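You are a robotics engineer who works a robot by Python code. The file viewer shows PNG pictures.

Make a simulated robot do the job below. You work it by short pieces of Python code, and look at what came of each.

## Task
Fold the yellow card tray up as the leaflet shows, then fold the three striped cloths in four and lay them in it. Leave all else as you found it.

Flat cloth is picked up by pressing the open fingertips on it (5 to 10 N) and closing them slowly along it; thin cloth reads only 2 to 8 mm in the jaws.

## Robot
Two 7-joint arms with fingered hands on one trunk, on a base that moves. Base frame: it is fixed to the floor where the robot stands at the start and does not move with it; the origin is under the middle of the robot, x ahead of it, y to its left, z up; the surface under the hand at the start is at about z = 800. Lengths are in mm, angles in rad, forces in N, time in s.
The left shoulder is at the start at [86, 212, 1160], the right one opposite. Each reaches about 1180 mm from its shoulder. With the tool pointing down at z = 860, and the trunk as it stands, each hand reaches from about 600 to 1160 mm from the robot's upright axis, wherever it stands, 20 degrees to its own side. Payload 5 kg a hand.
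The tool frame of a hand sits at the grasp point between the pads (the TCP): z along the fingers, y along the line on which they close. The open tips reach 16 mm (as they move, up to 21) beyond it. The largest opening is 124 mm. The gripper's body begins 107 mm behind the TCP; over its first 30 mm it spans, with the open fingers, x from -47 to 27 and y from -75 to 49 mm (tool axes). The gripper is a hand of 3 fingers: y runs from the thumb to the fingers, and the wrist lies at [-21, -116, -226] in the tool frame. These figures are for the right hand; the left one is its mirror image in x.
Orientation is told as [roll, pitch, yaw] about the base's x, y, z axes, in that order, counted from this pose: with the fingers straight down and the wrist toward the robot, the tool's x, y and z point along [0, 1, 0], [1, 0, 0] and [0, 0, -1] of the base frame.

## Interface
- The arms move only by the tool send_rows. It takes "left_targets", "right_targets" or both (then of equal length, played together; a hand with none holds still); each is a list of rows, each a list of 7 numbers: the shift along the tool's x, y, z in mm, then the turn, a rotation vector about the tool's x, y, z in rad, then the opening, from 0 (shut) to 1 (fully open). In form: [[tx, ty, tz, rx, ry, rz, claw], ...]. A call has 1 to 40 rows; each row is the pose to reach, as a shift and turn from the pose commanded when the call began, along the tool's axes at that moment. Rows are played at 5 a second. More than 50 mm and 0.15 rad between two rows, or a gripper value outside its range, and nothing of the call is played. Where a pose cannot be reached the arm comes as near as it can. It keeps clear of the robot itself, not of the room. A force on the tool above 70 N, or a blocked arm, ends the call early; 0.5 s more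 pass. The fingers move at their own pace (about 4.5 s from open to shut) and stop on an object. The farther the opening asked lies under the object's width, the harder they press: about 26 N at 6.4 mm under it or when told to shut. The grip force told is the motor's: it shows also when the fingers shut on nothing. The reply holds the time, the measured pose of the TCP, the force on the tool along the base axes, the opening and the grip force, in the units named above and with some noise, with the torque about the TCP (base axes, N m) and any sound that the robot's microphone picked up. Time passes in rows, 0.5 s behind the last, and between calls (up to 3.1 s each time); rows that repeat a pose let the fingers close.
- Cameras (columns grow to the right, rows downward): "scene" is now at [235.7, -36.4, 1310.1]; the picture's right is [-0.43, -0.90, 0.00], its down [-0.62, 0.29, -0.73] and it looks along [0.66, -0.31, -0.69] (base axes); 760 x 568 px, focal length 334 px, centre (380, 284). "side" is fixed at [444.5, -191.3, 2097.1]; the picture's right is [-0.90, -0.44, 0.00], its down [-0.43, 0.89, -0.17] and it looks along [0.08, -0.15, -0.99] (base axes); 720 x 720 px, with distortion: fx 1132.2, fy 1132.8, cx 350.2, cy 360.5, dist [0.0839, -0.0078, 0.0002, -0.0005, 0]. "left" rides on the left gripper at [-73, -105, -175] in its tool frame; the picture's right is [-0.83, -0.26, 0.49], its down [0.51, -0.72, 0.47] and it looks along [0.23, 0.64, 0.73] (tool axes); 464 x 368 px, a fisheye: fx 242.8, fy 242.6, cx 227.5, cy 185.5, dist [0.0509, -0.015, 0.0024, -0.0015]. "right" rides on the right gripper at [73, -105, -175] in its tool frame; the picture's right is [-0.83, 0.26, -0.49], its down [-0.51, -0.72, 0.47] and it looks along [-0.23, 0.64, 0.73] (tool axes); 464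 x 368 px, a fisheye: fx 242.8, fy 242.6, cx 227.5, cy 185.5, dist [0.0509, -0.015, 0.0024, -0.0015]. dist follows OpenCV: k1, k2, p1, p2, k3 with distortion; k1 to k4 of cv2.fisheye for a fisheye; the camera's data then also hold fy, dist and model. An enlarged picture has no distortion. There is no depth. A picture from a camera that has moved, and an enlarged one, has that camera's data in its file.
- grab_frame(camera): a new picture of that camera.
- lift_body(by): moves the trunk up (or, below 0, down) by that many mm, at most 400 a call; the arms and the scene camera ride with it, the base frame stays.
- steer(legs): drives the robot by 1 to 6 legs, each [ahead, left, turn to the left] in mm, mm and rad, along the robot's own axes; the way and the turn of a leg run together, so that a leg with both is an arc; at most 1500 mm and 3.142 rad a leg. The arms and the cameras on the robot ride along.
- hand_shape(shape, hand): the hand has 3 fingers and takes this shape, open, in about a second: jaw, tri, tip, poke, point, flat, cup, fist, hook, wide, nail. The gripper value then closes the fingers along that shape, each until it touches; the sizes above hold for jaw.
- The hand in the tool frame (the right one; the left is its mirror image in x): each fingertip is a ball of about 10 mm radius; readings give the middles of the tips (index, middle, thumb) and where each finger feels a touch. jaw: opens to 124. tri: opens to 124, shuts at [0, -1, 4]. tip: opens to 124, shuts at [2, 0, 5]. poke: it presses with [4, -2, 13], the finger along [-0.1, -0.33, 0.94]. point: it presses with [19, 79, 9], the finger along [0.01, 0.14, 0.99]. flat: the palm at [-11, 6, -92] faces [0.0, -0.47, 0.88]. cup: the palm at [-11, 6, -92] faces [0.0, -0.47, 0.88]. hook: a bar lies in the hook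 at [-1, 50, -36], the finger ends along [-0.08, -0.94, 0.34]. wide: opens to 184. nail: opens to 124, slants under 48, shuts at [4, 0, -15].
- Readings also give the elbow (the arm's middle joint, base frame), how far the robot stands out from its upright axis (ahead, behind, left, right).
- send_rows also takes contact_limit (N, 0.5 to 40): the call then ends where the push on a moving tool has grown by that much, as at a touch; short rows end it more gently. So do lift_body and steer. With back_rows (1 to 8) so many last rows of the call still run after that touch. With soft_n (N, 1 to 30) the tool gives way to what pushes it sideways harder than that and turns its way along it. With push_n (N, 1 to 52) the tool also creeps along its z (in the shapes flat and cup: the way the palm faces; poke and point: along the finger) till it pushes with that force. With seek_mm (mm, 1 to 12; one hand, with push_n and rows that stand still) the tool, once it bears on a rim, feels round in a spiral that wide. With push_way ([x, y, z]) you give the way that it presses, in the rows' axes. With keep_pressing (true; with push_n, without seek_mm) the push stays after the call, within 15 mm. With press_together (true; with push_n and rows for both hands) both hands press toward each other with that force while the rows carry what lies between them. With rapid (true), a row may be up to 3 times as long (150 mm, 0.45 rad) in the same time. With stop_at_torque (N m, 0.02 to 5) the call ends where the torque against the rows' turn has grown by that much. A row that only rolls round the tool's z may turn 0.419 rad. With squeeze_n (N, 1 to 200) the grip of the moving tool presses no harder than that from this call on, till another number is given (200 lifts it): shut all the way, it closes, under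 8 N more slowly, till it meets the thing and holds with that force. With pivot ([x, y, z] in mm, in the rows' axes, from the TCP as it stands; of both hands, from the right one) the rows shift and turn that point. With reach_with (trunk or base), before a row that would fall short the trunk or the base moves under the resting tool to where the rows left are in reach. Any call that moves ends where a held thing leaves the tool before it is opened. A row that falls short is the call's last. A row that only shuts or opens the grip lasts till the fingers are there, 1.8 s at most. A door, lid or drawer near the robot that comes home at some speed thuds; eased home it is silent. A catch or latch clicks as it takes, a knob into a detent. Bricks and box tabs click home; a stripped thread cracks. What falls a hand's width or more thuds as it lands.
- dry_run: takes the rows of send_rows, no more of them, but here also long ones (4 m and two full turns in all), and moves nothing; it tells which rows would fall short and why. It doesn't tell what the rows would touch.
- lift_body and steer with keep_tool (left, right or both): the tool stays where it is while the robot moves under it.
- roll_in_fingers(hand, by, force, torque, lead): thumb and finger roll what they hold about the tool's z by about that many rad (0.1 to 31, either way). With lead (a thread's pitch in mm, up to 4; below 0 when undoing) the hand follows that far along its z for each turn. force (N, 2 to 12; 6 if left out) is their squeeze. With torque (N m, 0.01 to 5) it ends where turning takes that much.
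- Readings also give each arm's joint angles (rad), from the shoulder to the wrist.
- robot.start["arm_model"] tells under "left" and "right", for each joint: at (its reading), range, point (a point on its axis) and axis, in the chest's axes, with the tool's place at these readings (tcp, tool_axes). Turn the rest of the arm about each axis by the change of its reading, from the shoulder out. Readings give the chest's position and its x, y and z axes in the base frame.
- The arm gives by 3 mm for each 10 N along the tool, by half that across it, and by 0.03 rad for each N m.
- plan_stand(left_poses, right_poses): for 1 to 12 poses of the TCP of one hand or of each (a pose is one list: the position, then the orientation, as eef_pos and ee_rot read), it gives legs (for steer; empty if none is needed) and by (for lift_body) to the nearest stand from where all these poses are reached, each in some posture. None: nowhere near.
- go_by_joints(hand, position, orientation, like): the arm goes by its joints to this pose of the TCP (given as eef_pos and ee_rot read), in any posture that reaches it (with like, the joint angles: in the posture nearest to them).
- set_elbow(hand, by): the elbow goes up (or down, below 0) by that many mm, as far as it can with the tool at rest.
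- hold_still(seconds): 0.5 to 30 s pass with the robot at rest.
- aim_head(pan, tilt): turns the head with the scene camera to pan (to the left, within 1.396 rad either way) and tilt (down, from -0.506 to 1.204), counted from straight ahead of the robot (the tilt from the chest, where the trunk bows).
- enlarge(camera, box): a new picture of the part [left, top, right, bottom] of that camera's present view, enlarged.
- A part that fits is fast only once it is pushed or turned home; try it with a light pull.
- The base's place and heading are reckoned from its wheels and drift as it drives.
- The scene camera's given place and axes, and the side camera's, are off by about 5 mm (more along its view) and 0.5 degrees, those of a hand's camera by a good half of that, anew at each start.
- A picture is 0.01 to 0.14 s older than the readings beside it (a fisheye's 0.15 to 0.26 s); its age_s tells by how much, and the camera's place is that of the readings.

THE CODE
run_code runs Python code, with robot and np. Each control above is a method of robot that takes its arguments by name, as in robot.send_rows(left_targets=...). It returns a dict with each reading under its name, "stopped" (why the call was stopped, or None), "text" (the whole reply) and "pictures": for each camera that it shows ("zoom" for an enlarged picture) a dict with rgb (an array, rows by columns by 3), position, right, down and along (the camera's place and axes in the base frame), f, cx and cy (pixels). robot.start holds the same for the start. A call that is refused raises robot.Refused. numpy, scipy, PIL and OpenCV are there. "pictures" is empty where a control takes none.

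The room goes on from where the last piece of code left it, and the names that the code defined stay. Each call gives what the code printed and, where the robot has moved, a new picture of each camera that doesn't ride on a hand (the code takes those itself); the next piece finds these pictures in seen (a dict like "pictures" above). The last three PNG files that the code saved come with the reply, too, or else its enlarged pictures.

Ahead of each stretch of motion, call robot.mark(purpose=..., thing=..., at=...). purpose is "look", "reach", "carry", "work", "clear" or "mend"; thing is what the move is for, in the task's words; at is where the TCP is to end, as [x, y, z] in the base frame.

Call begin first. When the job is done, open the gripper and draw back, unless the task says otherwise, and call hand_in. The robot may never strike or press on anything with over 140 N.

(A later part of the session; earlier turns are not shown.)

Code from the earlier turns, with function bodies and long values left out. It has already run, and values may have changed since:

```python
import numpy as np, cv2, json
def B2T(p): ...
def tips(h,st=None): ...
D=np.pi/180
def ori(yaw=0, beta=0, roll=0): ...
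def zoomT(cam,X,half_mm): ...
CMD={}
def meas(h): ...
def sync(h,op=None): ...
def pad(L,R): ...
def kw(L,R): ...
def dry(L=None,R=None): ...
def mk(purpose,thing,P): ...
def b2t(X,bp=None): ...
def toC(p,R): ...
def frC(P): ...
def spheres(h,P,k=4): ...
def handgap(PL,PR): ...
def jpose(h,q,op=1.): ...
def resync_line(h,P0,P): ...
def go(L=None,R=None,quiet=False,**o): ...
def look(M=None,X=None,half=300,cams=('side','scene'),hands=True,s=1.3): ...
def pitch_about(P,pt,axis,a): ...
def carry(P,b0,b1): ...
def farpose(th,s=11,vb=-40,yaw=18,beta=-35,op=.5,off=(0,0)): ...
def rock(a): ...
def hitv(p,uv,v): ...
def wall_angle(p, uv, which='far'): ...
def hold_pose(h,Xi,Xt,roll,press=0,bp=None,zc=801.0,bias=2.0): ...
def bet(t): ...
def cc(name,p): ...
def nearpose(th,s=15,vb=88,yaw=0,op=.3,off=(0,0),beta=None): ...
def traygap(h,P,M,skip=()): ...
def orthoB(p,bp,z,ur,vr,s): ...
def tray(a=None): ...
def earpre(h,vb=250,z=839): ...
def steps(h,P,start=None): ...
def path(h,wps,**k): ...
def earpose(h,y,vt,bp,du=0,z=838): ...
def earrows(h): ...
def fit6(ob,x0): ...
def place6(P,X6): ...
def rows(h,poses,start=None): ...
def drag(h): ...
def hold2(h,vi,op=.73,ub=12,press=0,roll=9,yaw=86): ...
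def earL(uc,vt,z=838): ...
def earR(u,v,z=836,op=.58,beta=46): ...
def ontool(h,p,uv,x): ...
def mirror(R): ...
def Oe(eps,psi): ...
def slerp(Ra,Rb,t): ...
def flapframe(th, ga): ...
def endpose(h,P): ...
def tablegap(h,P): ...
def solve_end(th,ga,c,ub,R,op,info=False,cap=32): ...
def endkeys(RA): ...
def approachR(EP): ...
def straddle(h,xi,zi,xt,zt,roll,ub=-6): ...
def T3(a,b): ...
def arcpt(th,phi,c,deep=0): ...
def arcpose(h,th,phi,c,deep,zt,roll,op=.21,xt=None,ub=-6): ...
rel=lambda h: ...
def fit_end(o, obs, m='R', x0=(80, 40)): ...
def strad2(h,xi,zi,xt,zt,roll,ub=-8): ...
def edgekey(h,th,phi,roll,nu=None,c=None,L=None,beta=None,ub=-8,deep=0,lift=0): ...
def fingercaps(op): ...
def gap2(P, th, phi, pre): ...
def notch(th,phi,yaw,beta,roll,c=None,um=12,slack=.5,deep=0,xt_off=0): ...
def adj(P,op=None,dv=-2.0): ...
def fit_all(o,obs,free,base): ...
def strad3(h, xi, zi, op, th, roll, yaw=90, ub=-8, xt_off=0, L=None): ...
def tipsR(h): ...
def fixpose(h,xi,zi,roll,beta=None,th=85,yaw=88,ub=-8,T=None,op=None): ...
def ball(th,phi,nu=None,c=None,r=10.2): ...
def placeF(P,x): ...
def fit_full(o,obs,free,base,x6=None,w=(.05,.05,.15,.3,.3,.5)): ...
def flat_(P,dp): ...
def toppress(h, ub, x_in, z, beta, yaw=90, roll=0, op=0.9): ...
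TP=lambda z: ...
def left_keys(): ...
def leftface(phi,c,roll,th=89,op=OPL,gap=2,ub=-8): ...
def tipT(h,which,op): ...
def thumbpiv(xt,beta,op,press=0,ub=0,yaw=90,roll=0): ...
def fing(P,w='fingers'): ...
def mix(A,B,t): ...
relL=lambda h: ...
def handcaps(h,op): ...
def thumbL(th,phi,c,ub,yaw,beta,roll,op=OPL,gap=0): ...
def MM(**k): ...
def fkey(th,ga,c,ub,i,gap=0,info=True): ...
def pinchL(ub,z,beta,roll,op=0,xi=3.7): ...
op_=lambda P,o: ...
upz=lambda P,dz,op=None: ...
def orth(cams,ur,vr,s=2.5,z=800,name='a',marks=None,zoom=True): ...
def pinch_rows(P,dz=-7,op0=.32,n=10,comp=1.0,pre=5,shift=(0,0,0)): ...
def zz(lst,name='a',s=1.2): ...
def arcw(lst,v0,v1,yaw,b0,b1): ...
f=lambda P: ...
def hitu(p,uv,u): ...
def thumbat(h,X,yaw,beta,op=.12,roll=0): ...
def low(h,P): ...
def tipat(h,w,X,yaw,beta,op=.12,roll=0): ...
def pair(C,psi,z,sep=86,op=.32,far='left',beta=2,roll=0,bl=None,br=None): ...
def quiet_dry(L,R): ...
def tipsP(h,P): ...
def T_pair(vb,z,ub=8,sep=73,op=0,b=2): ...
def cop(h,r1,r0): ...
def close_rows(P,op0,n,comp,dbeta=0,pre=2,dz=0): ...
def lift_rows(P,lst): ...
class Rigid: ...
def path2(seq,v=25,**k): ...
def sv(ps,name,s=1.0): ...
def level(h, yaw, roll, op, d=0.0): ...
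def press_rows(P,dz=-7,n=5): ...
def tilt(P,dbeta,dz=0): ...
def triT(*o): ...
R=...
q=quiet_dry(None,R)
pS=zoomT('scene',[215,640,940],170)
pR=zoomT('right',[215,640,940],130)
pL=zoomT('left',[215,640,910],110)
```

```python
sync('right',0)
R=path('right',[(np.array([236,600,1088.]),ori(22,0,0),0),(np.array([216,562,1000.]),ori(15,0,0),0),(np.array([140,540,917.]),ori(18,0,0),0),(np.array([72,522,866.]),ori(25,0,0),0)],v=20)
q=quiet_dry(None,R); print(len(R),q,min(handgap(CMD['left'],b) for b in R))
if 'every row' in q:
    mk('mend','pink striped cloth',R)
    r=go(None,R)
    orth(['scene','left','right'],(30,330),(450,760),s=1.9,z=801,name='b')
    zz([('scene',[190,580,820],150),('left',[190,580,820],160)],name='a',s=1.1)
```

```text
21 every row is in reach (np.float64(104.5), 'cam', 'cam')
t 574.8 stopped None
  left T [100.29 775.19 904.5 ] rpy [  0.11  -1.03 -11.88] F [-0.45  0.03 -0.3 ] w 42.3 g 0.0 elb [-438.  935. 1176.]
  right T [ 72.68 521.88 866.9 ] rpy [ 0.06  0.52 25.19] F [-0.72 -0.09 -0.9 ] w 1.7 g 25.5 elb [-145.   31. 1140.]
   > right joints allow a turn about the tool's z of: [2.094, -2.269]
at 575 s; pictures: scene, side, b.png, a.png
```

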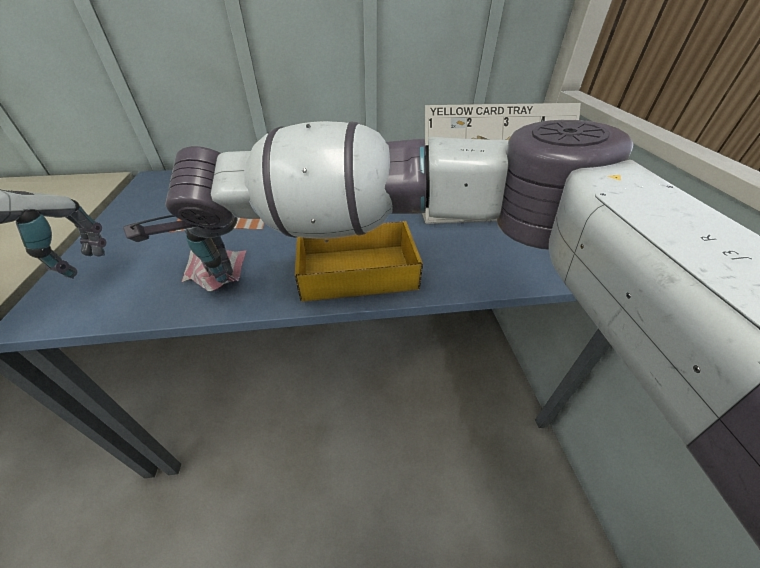

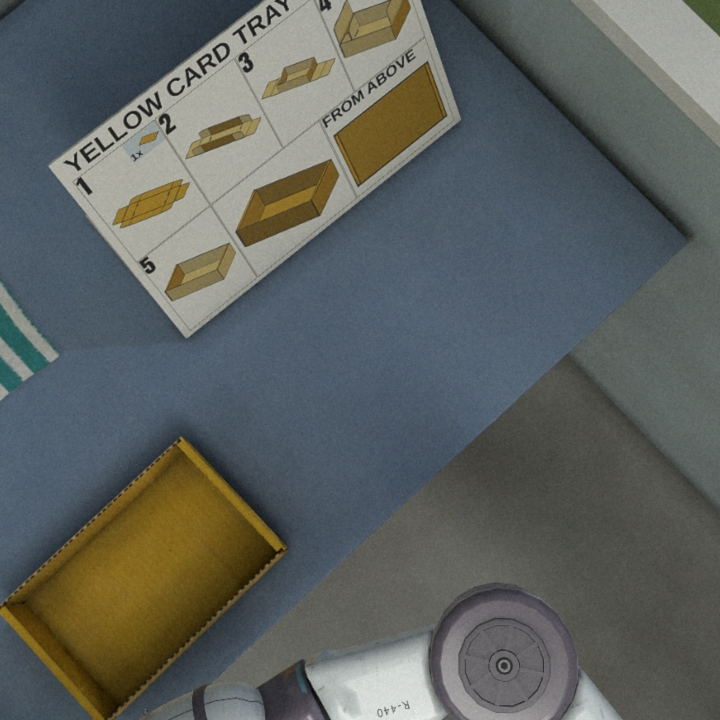

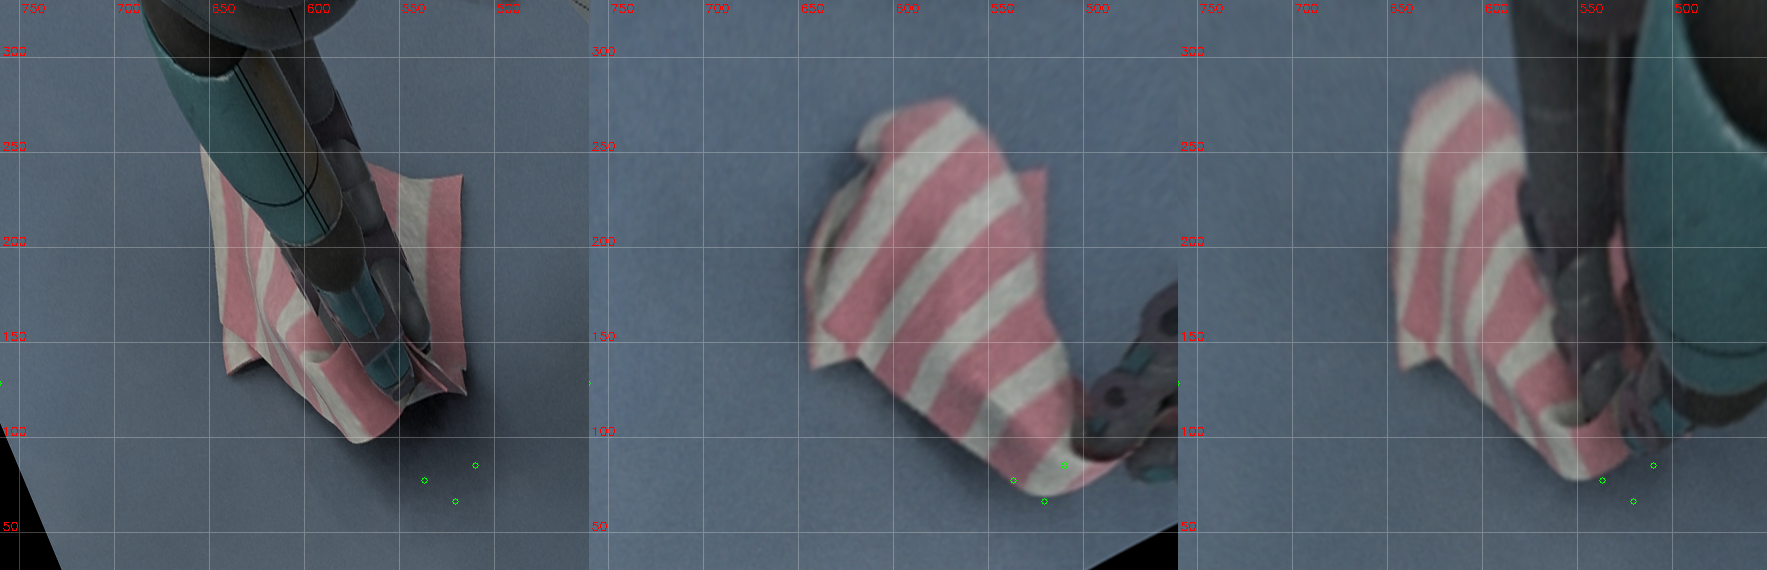

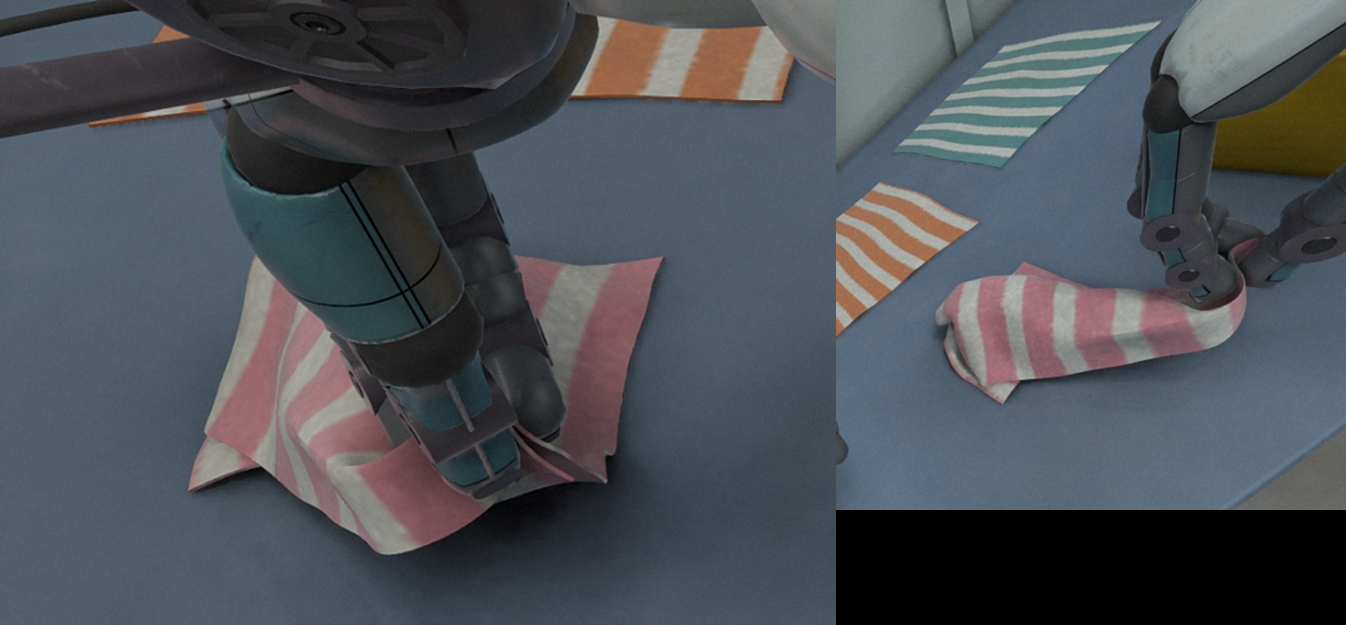

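```python
op=.30
PLg=tipat('left','thumb',[218,577,817],-90,.6,op,0)
L=path('left',[(np.array([190,690,915.]),ori(-50,1,0),.32),(np.array([218,580,895.]),ori(-86,1,0),op),upz(PLg,52)],v=26)
q=quiet_dry(L+[PLg],None); print(len(L),q,min(handgap(a,CMD['right']) for a in L+[PLg]),tipsP('left',PLg))
if 'every row' in q and min(handgap(a,CMD['right']) for a in L+[PLg])[0]>20:
    mk('reach','pink striped cloth',L)
    r=go(L,None)
    orth(['scene','left','right'],(120,300),(480,670),s=3,z=801,name='b')
    zz([('scene',[220,560,810],70),('left',[215,560,810],80),('right',[215,560,810],80)],name='a',s=1.0)
```

```text
16 every row is in reach (np.float64(53.8), 'palm', 'middle0') [array([209.3, 519.4, 816.4]), array([233.5, 519.1, 816.4]), array([218., 577., 817.])]
t 578.4 stopped None
  left T [218.57 547.45 872.1 ] rpy [  0.    -0.57 -90.03] F [-0.45  0.03 -0.3 ] w 38.9 g 0.0 elb [-200.  714. 1124.]
  right T [ 72.54 521.71 867.9 ] rpy [-0.11  0.11 25.14] F [-0.6  -0.37 -0.7 ] w 1.7 g 26.2 elb [-145.   31. 1140.]
   > left joints allow a turn about the tool's z of: [0.349, -3.84]
at 578 s; pictures: scene, side, b.png, a.png
```

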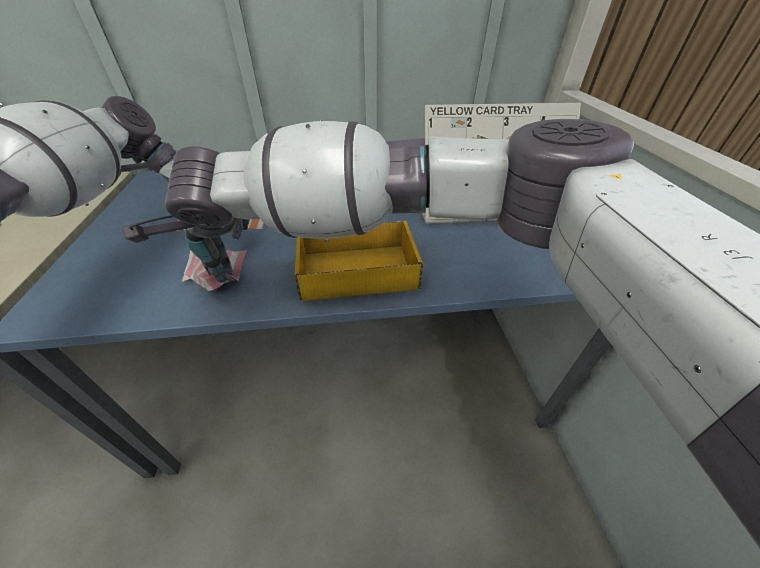

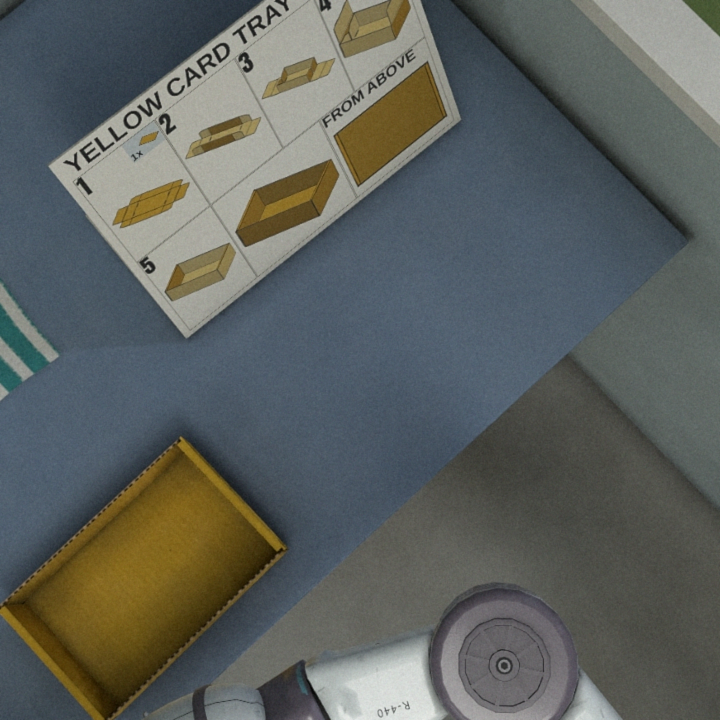

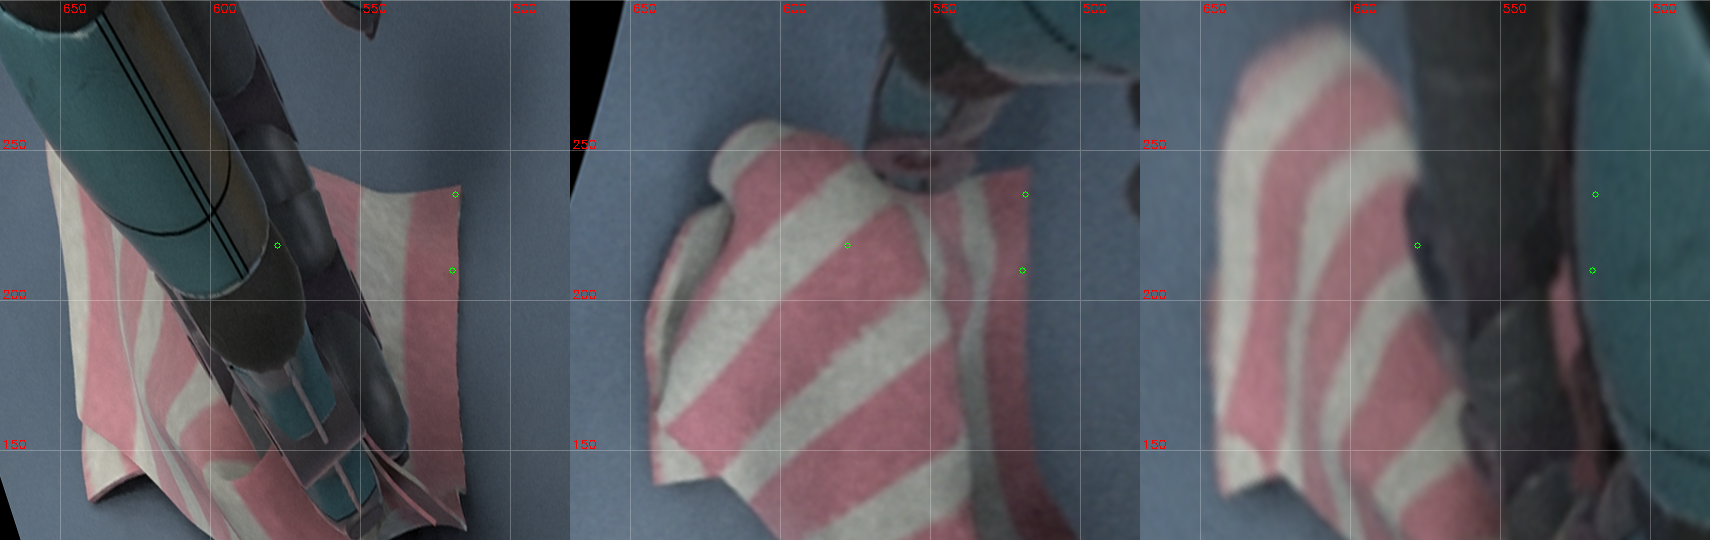

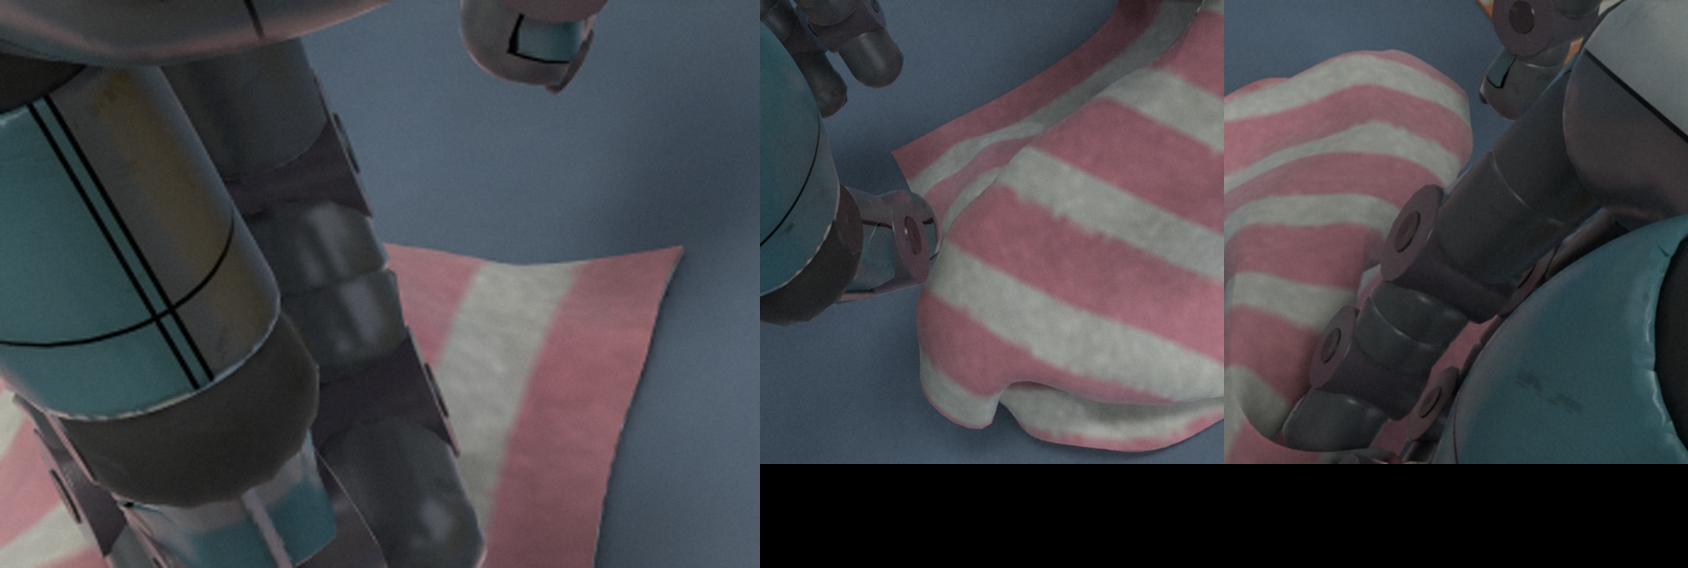

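```python
def fing_at(h,X,yaw,beta,op,roll=0):
    R=ori(yaw,beta,roll); m=(tipT(h,'index',op)*.64+tipT(h,'middle',op)*.36)
    return (np.array(X,float)-R@m,R,op)
X0=np.array([215,523.5,816.])
Pa=fing_at('left',X0,-90,-4,.07)
L=path('left',[upz(op_(Pa,.14),26),Pa],v=9)
mk('reach','pink striped cloth',L)
r=go(L,None,quiet=True)
print(B2T(tips('left')).round(1))
if not r['stopped']:
    X1=X0+[0,0,-7.5]
    L=[fing_at('left',X0+[0,0,-4],-90,-4,.07)]+[fing_at('left',X1,-90,-4,.07)]*2
    L+=[fing_at('left',X1,-90,b,o) for o,b in zip(np.linspace(.11,.32,6),(-4,-3.6,-3.2,-2.8,-2.4,-2))]
    L+=[fing_at('left',X1,-90,b,.32) for b in(-.7,.7,.7)]
    L+=[fing_at('left',X1,-90,.7,o) for o in np.linspace(.288,0,10)]; L+=[L[-1]]*2
    mk('work','pink striped cloth',L)
    r2=go(L,None,push_n=7); CMD['left']=op_(CMD['left'],0)
    if not r2['stopped']:
        P=CMD['left']; L=[(P[0]+[0,0,z],P[1],0) for z in(3,8,16,28,42,56)]
        mk('carry','pink striped cloth',L)
        r=go(L,None)
zz([('scene',[200,560,830],110),('left',[205,560,830],100),('right',[205,560,830],100)],name='a',s=1.0)
```

```text
[[207.  528.2 816. ]
 [231.3 525.7 815. ]
 [213.8 550.5 818.7]]
t 581.5 stopped stopped in row 2 (left hand): the held thing left the tool; the commanded pose is now the measured one
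  left T [215.04 537.89 819.6 ] rpy [  0.     3.78 -89.97] F [-0.35  0.07 -0.2 ] w 9.3 g 0.0 elb [-198.  707. 1106.]
  right T [ 72.31 521.73 867.9 ] rpy [-0.11  0.11 25.14] F [-0.59 -0.14 -0.7 ] w 1.7 g 25.8 elb [-145.   31. 1140.]
   > left joints allow a turn about the tool's z of: [0.349, -1.396]
   > stopped in row 2 (left hand): the held thing left the tool; the commanded pose is now the measured one
at 582 s; pictures: scene, side, a.png
```

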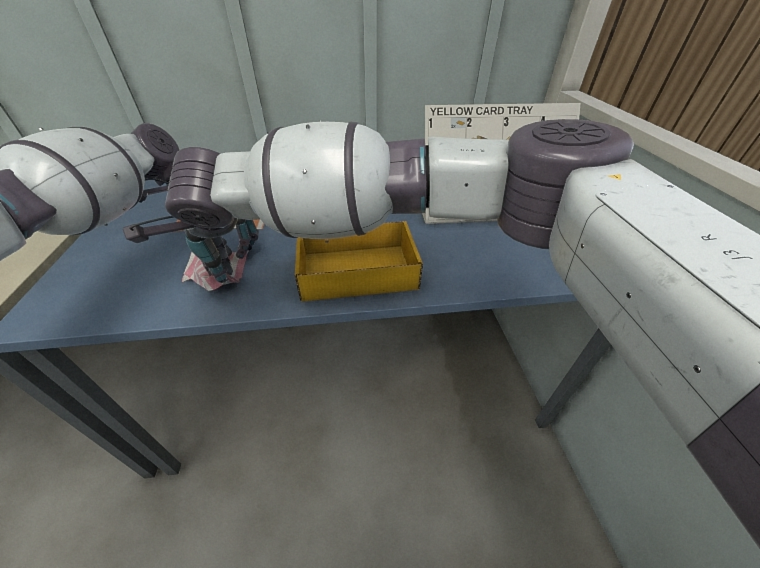

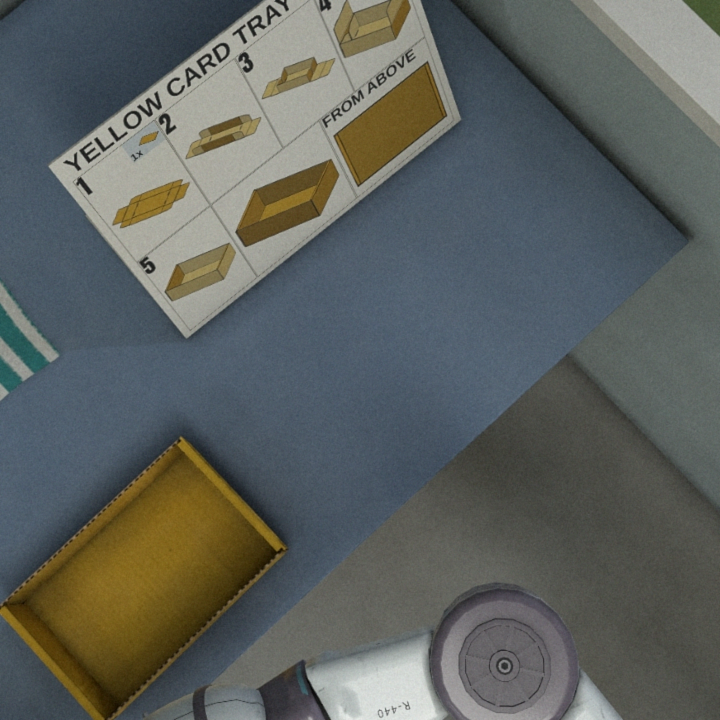

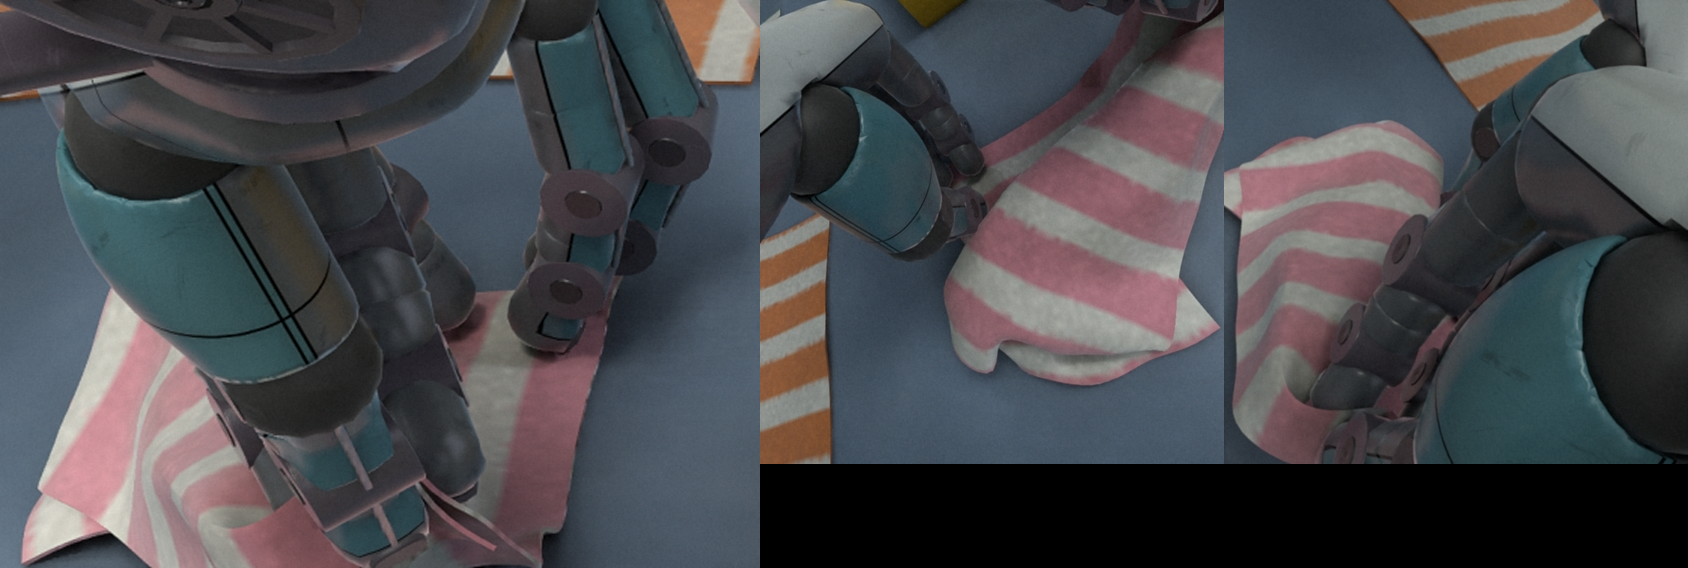

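```python
sync('left',.1)
X0=np.array([215,523.5,815.]); X1=X0+[0,0,-6.5]
L=[fing_at('left',X0+[0,0,-4],-90,-4,.11)]+[fing_at('left',X1,-90,-4,.11)]*2
L+=[fing_at('left',X1,-90,b,o) for o,b in zip(np.linspace(.15,.32,5),(-3.6,-3.2,-2.8,-2.4,-2))]
L+=[fing_at('left',X1,-90,b,.32) for b in(-.7,.7,.7)]
L+=[fing_at('left',X1,-90,.7,o) for o in np.linspace(.288,0,10)]; L+=[L[-1]]*2
mk('work','pink striped cloth',L)
r2=go(L,None,push_n=7)
if not r2['stopped']:
    CMD['left']=op_(CMD['left'],0)
    P=CMD['left']; L=[(P[0]+[0,0,z],P[1],0) for z in(3,8,16,28,42,56)]
    mk('carry','pink striped cloth',L)
    r=go(L,None)
zz([('scene',[200,560,830],110),('left',[205,560,830],100),('right',[205,560,830],100)],name='a',s=1.0)
```

```text
t 586.5 stopped None
  left T [215.37 533.79 814.9 ] rpy [  0.23  -0.69 -90.2 ] F [0.85 0.8  7.7 ] w 8.7 g 25.5 elb [-199.  707. 1091.]
  right T [ 71.89 521.44 868.6 ] rpy [-0.11  0.11 25.14] F [-0.72 -0.09 -0.7 ] w 1.7 g 26.4 elb [-145.   31. 1141.]
   > left_mean force: [0.51, 1.15, 7.87]
   > right_mean force: [-0.65, 0.24, -0.66]
   > left joints allow a turn about the tool's z of: [0.349, -1.396]
t 588.1 stopped None
  left T [214.95 533.51 866.4 ] rpy [  0.11  -0.46 -90.14] F [-0.41 -0.07 -0.3 ] w 8.1 g 25.7 elb [-201.  716. 1113.]
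  right T [ 72.26 521.59 868.2 ] rpy [-0.11  0.11 25.14] F [-0.76  0.   -0.6 ] w 1.7 g 25.9 elb [-145.   31. 1141.]
   > left joints allow a turn about the tool's z of: [0.349, -2.269]
at 588 s; pictures: scene, side, a.png
```

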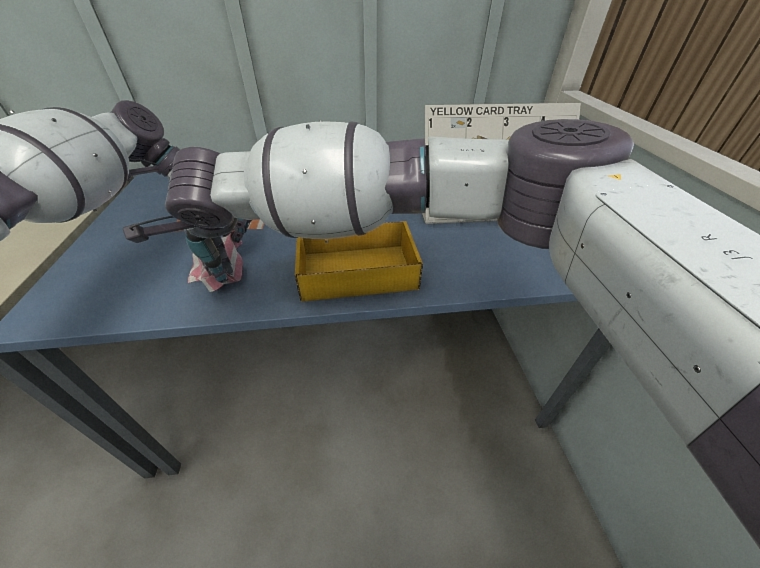

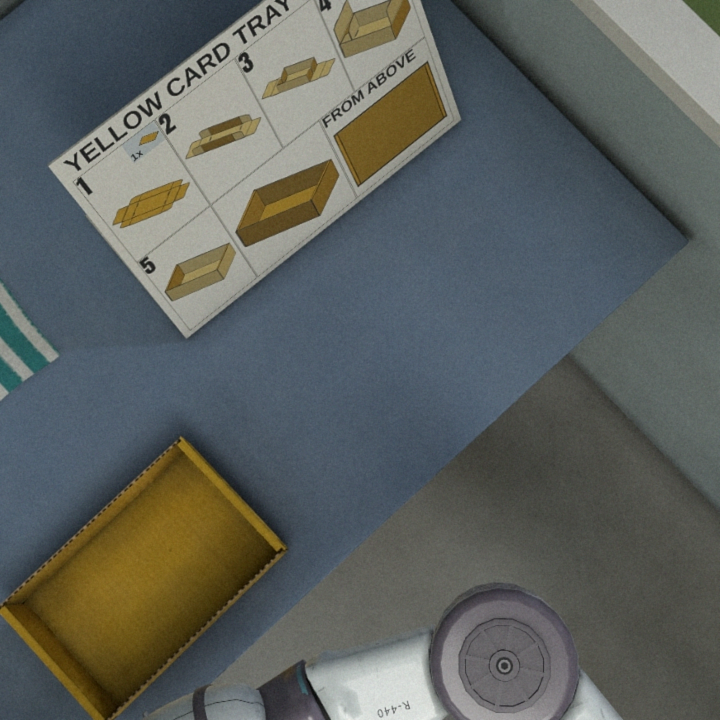

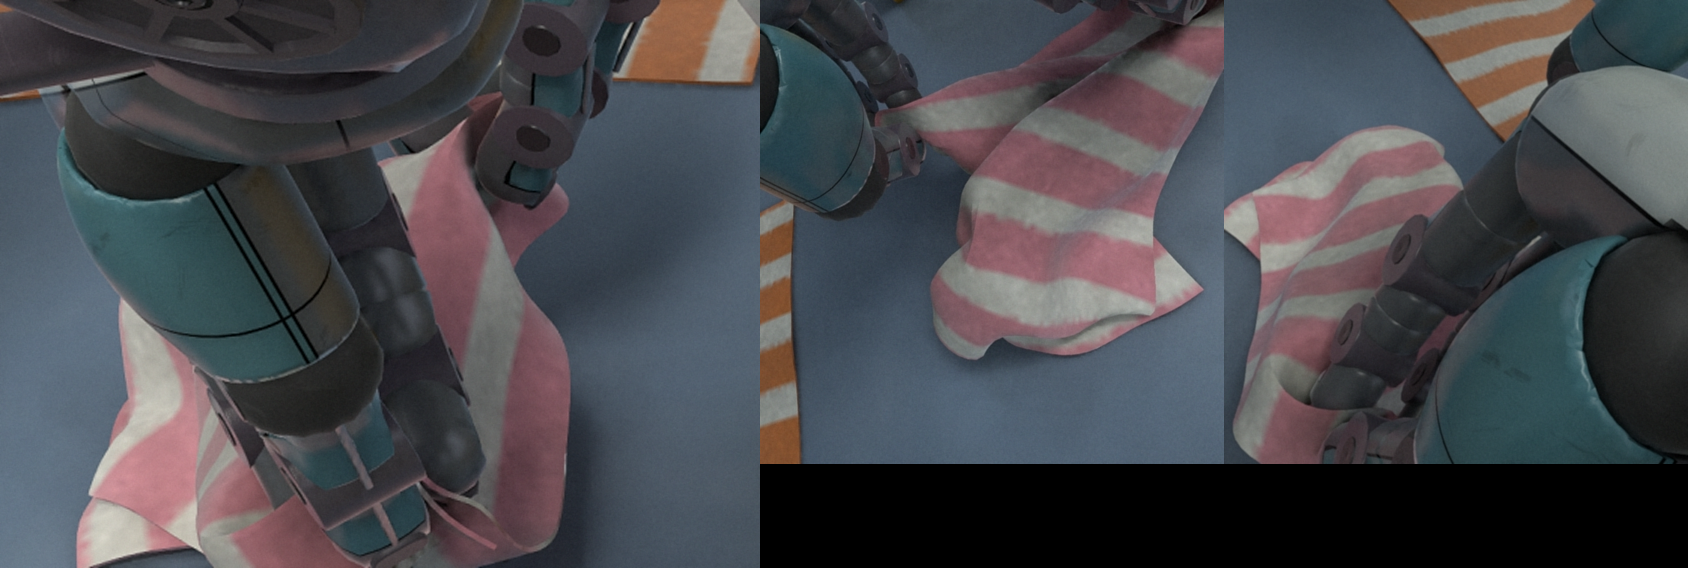

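```python
sync('left',0); sync('right',0)
Ls=[(np.array(p,float),ori(-90,.5,0),0) for p in([235,560,930],[258,620,1010],[268,668,1062])]
Rs=[(np.array(p,float),ori(y_,0,0),0) for p,y_ in(([78,555,930],25),([86,618,1010],25),([90,668,1062],25))]
L,R=path2(list(zip(Ls,Rs)),v=22)
q=quiet_dry(L,R); print(len(L),q,min(handgap(a,b) for a,b in zip(L,R)))
if 'every row' in q:
    mk('mend','pink striped cloth',L)
    r=go(L,R)
    zz([('scene',[180,668,930],170),('left',[180,668,930],130),('right',[180,668,930],130)],name='a',s=1.0)
```

```text
13 left hand would fall short: row 7, 8, 9, 10, 11, 12, 13 (row 7: the arm would meet the other arm; short by 11.0 mm and 0.0 rad; no clear posture reaches the last pose from here; it does with the base 200.0 mm ahead and 0.0 to the left; it does with the tool turned by [-0.209, -0.489, 0.0] rad about the base axes; with reach_with the robot looks for a place from which the rows are in reach)
right hand would fall short: row 8 (row 8: the arm would meet the other arm; short by 12.0 mm and 0.0 rad;  (np.float64(63.9), 'palm', 'middle0')
at 588 s; pictures: scene, side
```

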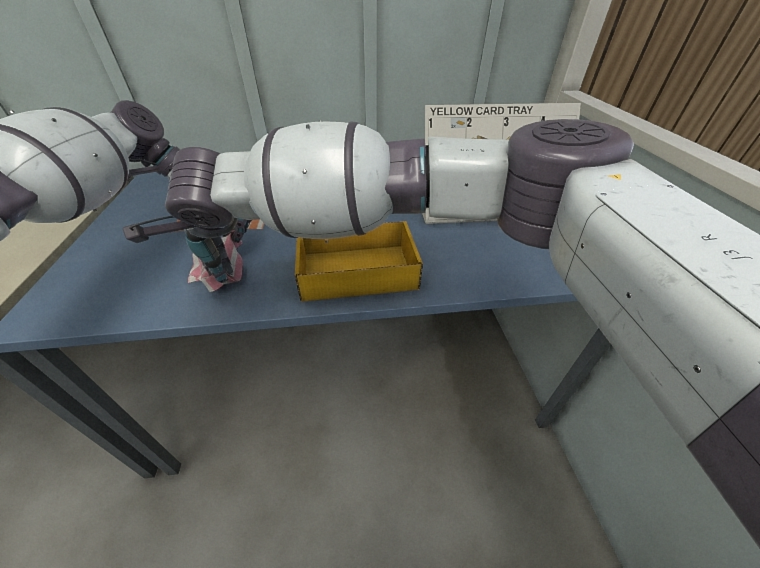

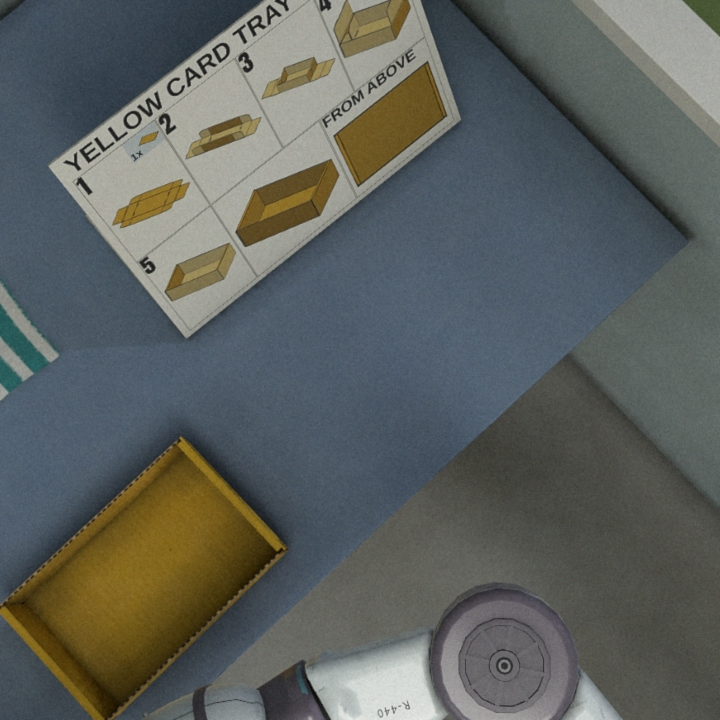

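```python
def duo(C,psi,z,d,yl,yr,op=0):
    e=np.array([np.cos(psi*D),np.sin(psi*D),0]); C=np.array([C[0],C[1],z],float)
    return (C+e*d/2,ori(yl,.5,0),op),(C-e*d/2,ori(yr,.5,0),op)
seq=[duo((140,550),25,930,155,-70,45),duo((115,580),55,1005,170,-38,72),duo((85,605),82,1058,177,-10,92),duo((62,612),90,1060,178,-3,96)]
L,R=path2(seq,v=22)
seq2=[duo((68,612),90,1012,178,-3,96),duo((150,612),90,928,178,-3,96),duo((232,612),90,848,178,-3,96),duo((262,612),90,824,178,-3,96)]
q=quiet_dry(L+[s[0] for s in seq2],R+[s[1] for s in seq2]); print(len(L),q,min(handgap(a,b) for a,b in zip(L,R)))
if 'every row' in q:
    mk('mend','pink striped cloth',L)
    r=go(L,R)
    zz([('scene',[62,612,940],190),('left',[62,612,930],130),('right',[62,612,930],130)],name='a',s=1.0)
```

```text
17 right hand would fall short: row 20, 21 (row 20: the arm is stretched; short by 44.0 mm and 0.0 rad; no clear posture reaches the last pose from here; it does with the base 100.0 mm ahead and 0.0 to the left and the trunk moved by -150.0; with reach_with the robot looks for a place from which the rows are in reach) (np.float64(62.7), 'palm', 'middle0')
at 588 s; pictures: scene, side
```

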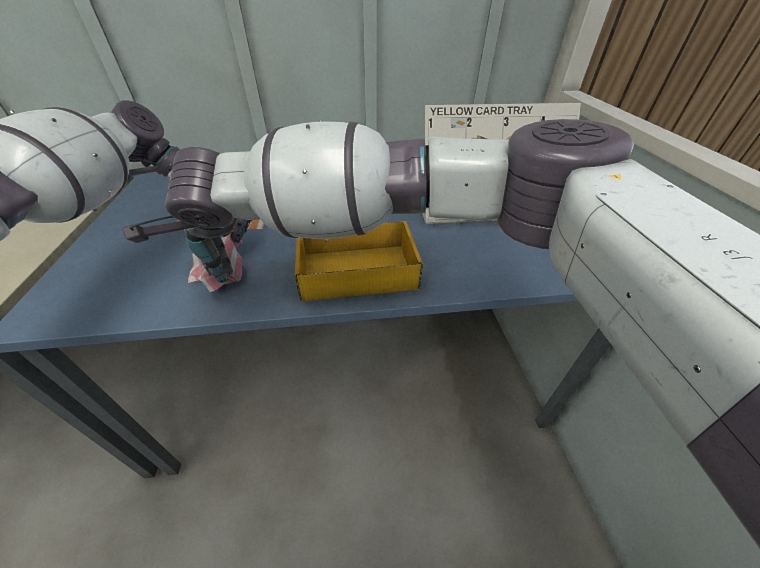

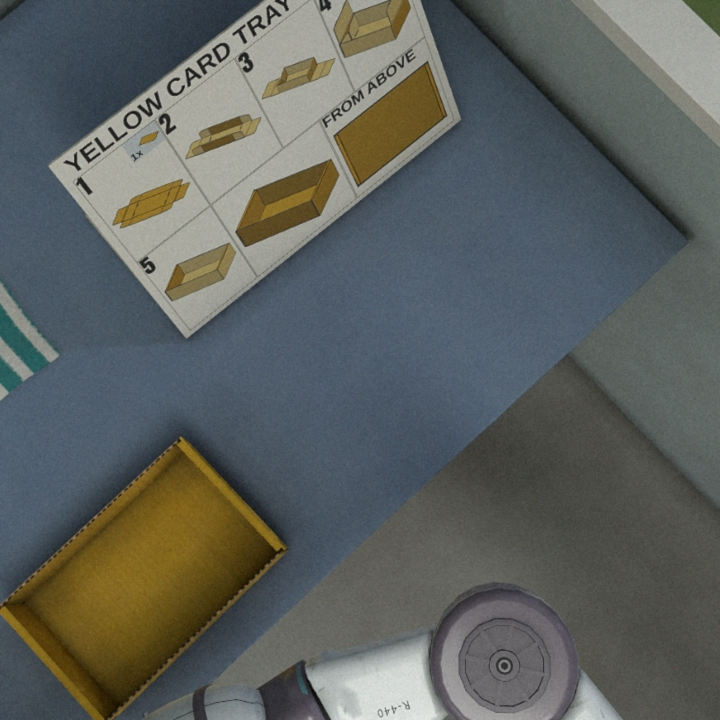

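```python
seq=[duo((140,548),25,930,155,-70,42),duo((115,570),55,1005,170,-38,62),duo((85,588),82,1058,177,-10,78),duo((62,592),90,1060,178,-3,80)]
L,R=path2(seq,v=22)
seq2=[duo((68,592),90,1012,178,-3,78),duo((150,592),90,928,178,-3,70),duo((232,592),90,848,178,-3,60),duo((262,592),90,824,178,-3,56)]
q=robot.dry_run(**kw(L+[s[0] for s in seq2],R+[s[1] for s in seq2]))['text'].split('\n')[0]; print(len(L),q,min(handgap(a,b) for a,b in zip(L,R)))
if 'every row' in q:
    mk('mend','pink striped cloth',L)
    r=go(L,R)
    zz([('scene',[62,592,940],190),('left',[62,592,930],130),('right',[62,592,930],130)],name='a',s=1.0)
```

```text
17 every row is in reach (np.float64(62.9), 'palm', 'middle0')
t 592.3 stopped None
  left T [  62.12  681.03 1058.5 ] rpy [-0.23 -0.46 -2.94] F [-0.41 -2.35 -0.4 ] w 7.8 g 26.4 elb [-434.  929. 1223.]
  right T [  62.1   503.88 1059.2 ] rpy [ 0.   -0.4  80.14] F [-0.59  2.14 -0.6 ] w 1.2 g 26.0 elb [-149.    6. 1190.]
   > left joints allow a turn about the tool's z of: [3.142, -2.793]
   > right joints allow a turn about the tool's z of: [3.142, -1.396]
at 594 s; pictures: scene, side, a.png
```

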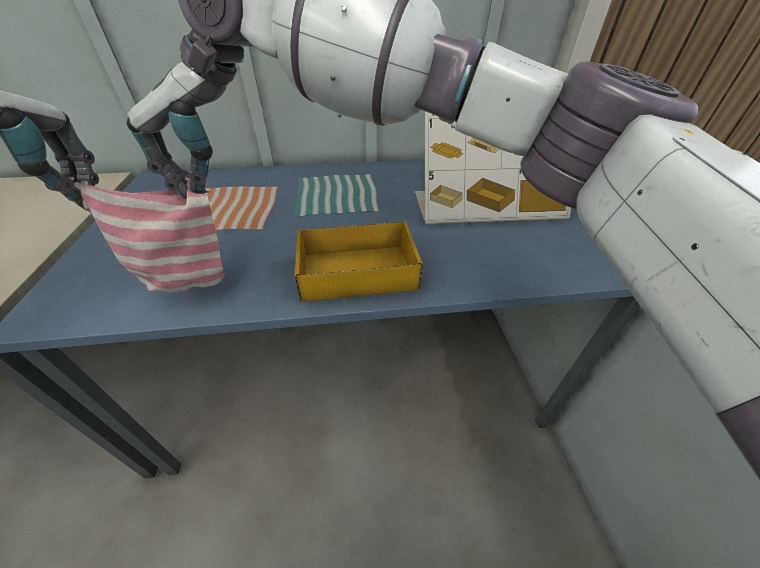

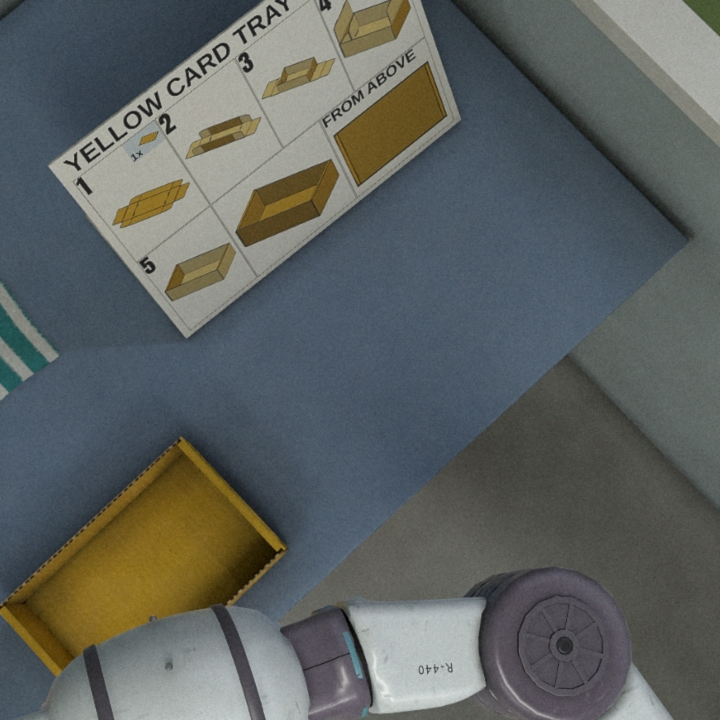

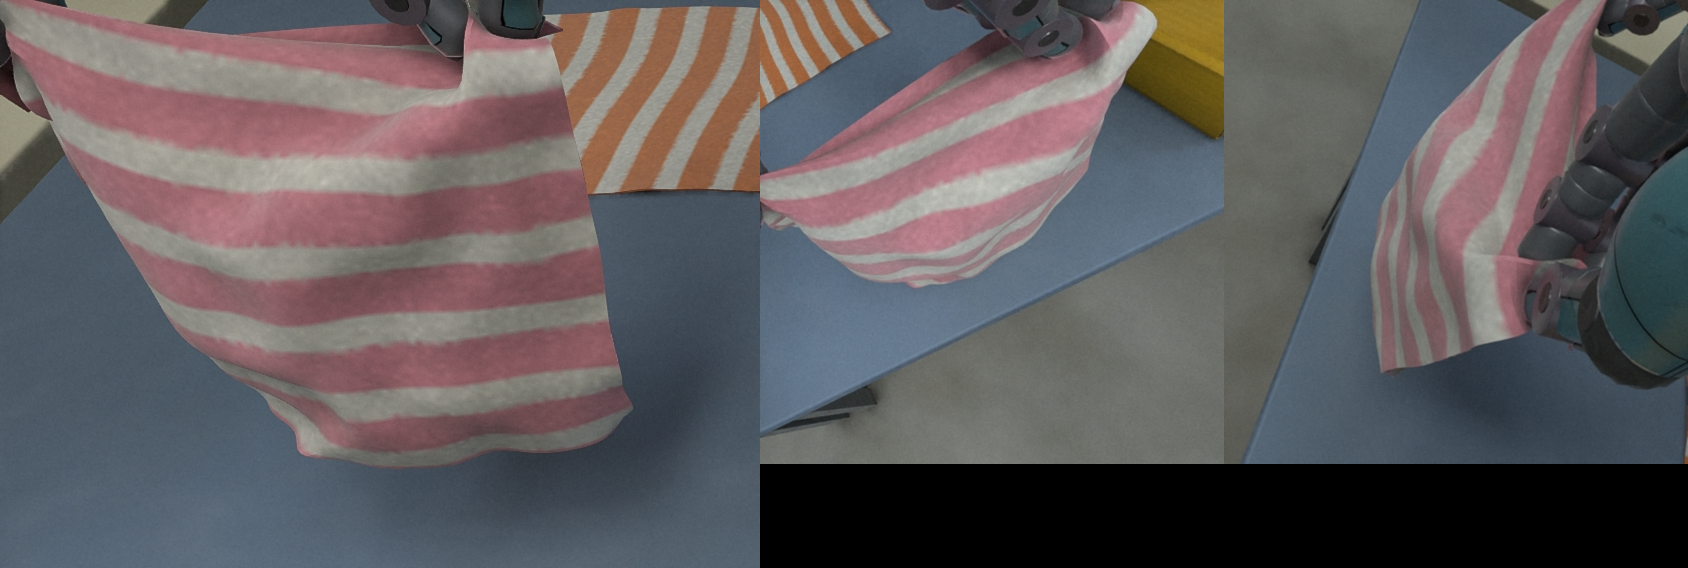

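```python
zz([('scene',[62,680,1020],90),('left',[70,670,1020],70),('right',[70,660,1000],110)],name='a',s=1.1)
zz([('scene',[70,620,880],120),('right',[70,590,870],140)],name='b',s=1.2)
```

```text
at 594 s; pictures: a.png, b.png
```

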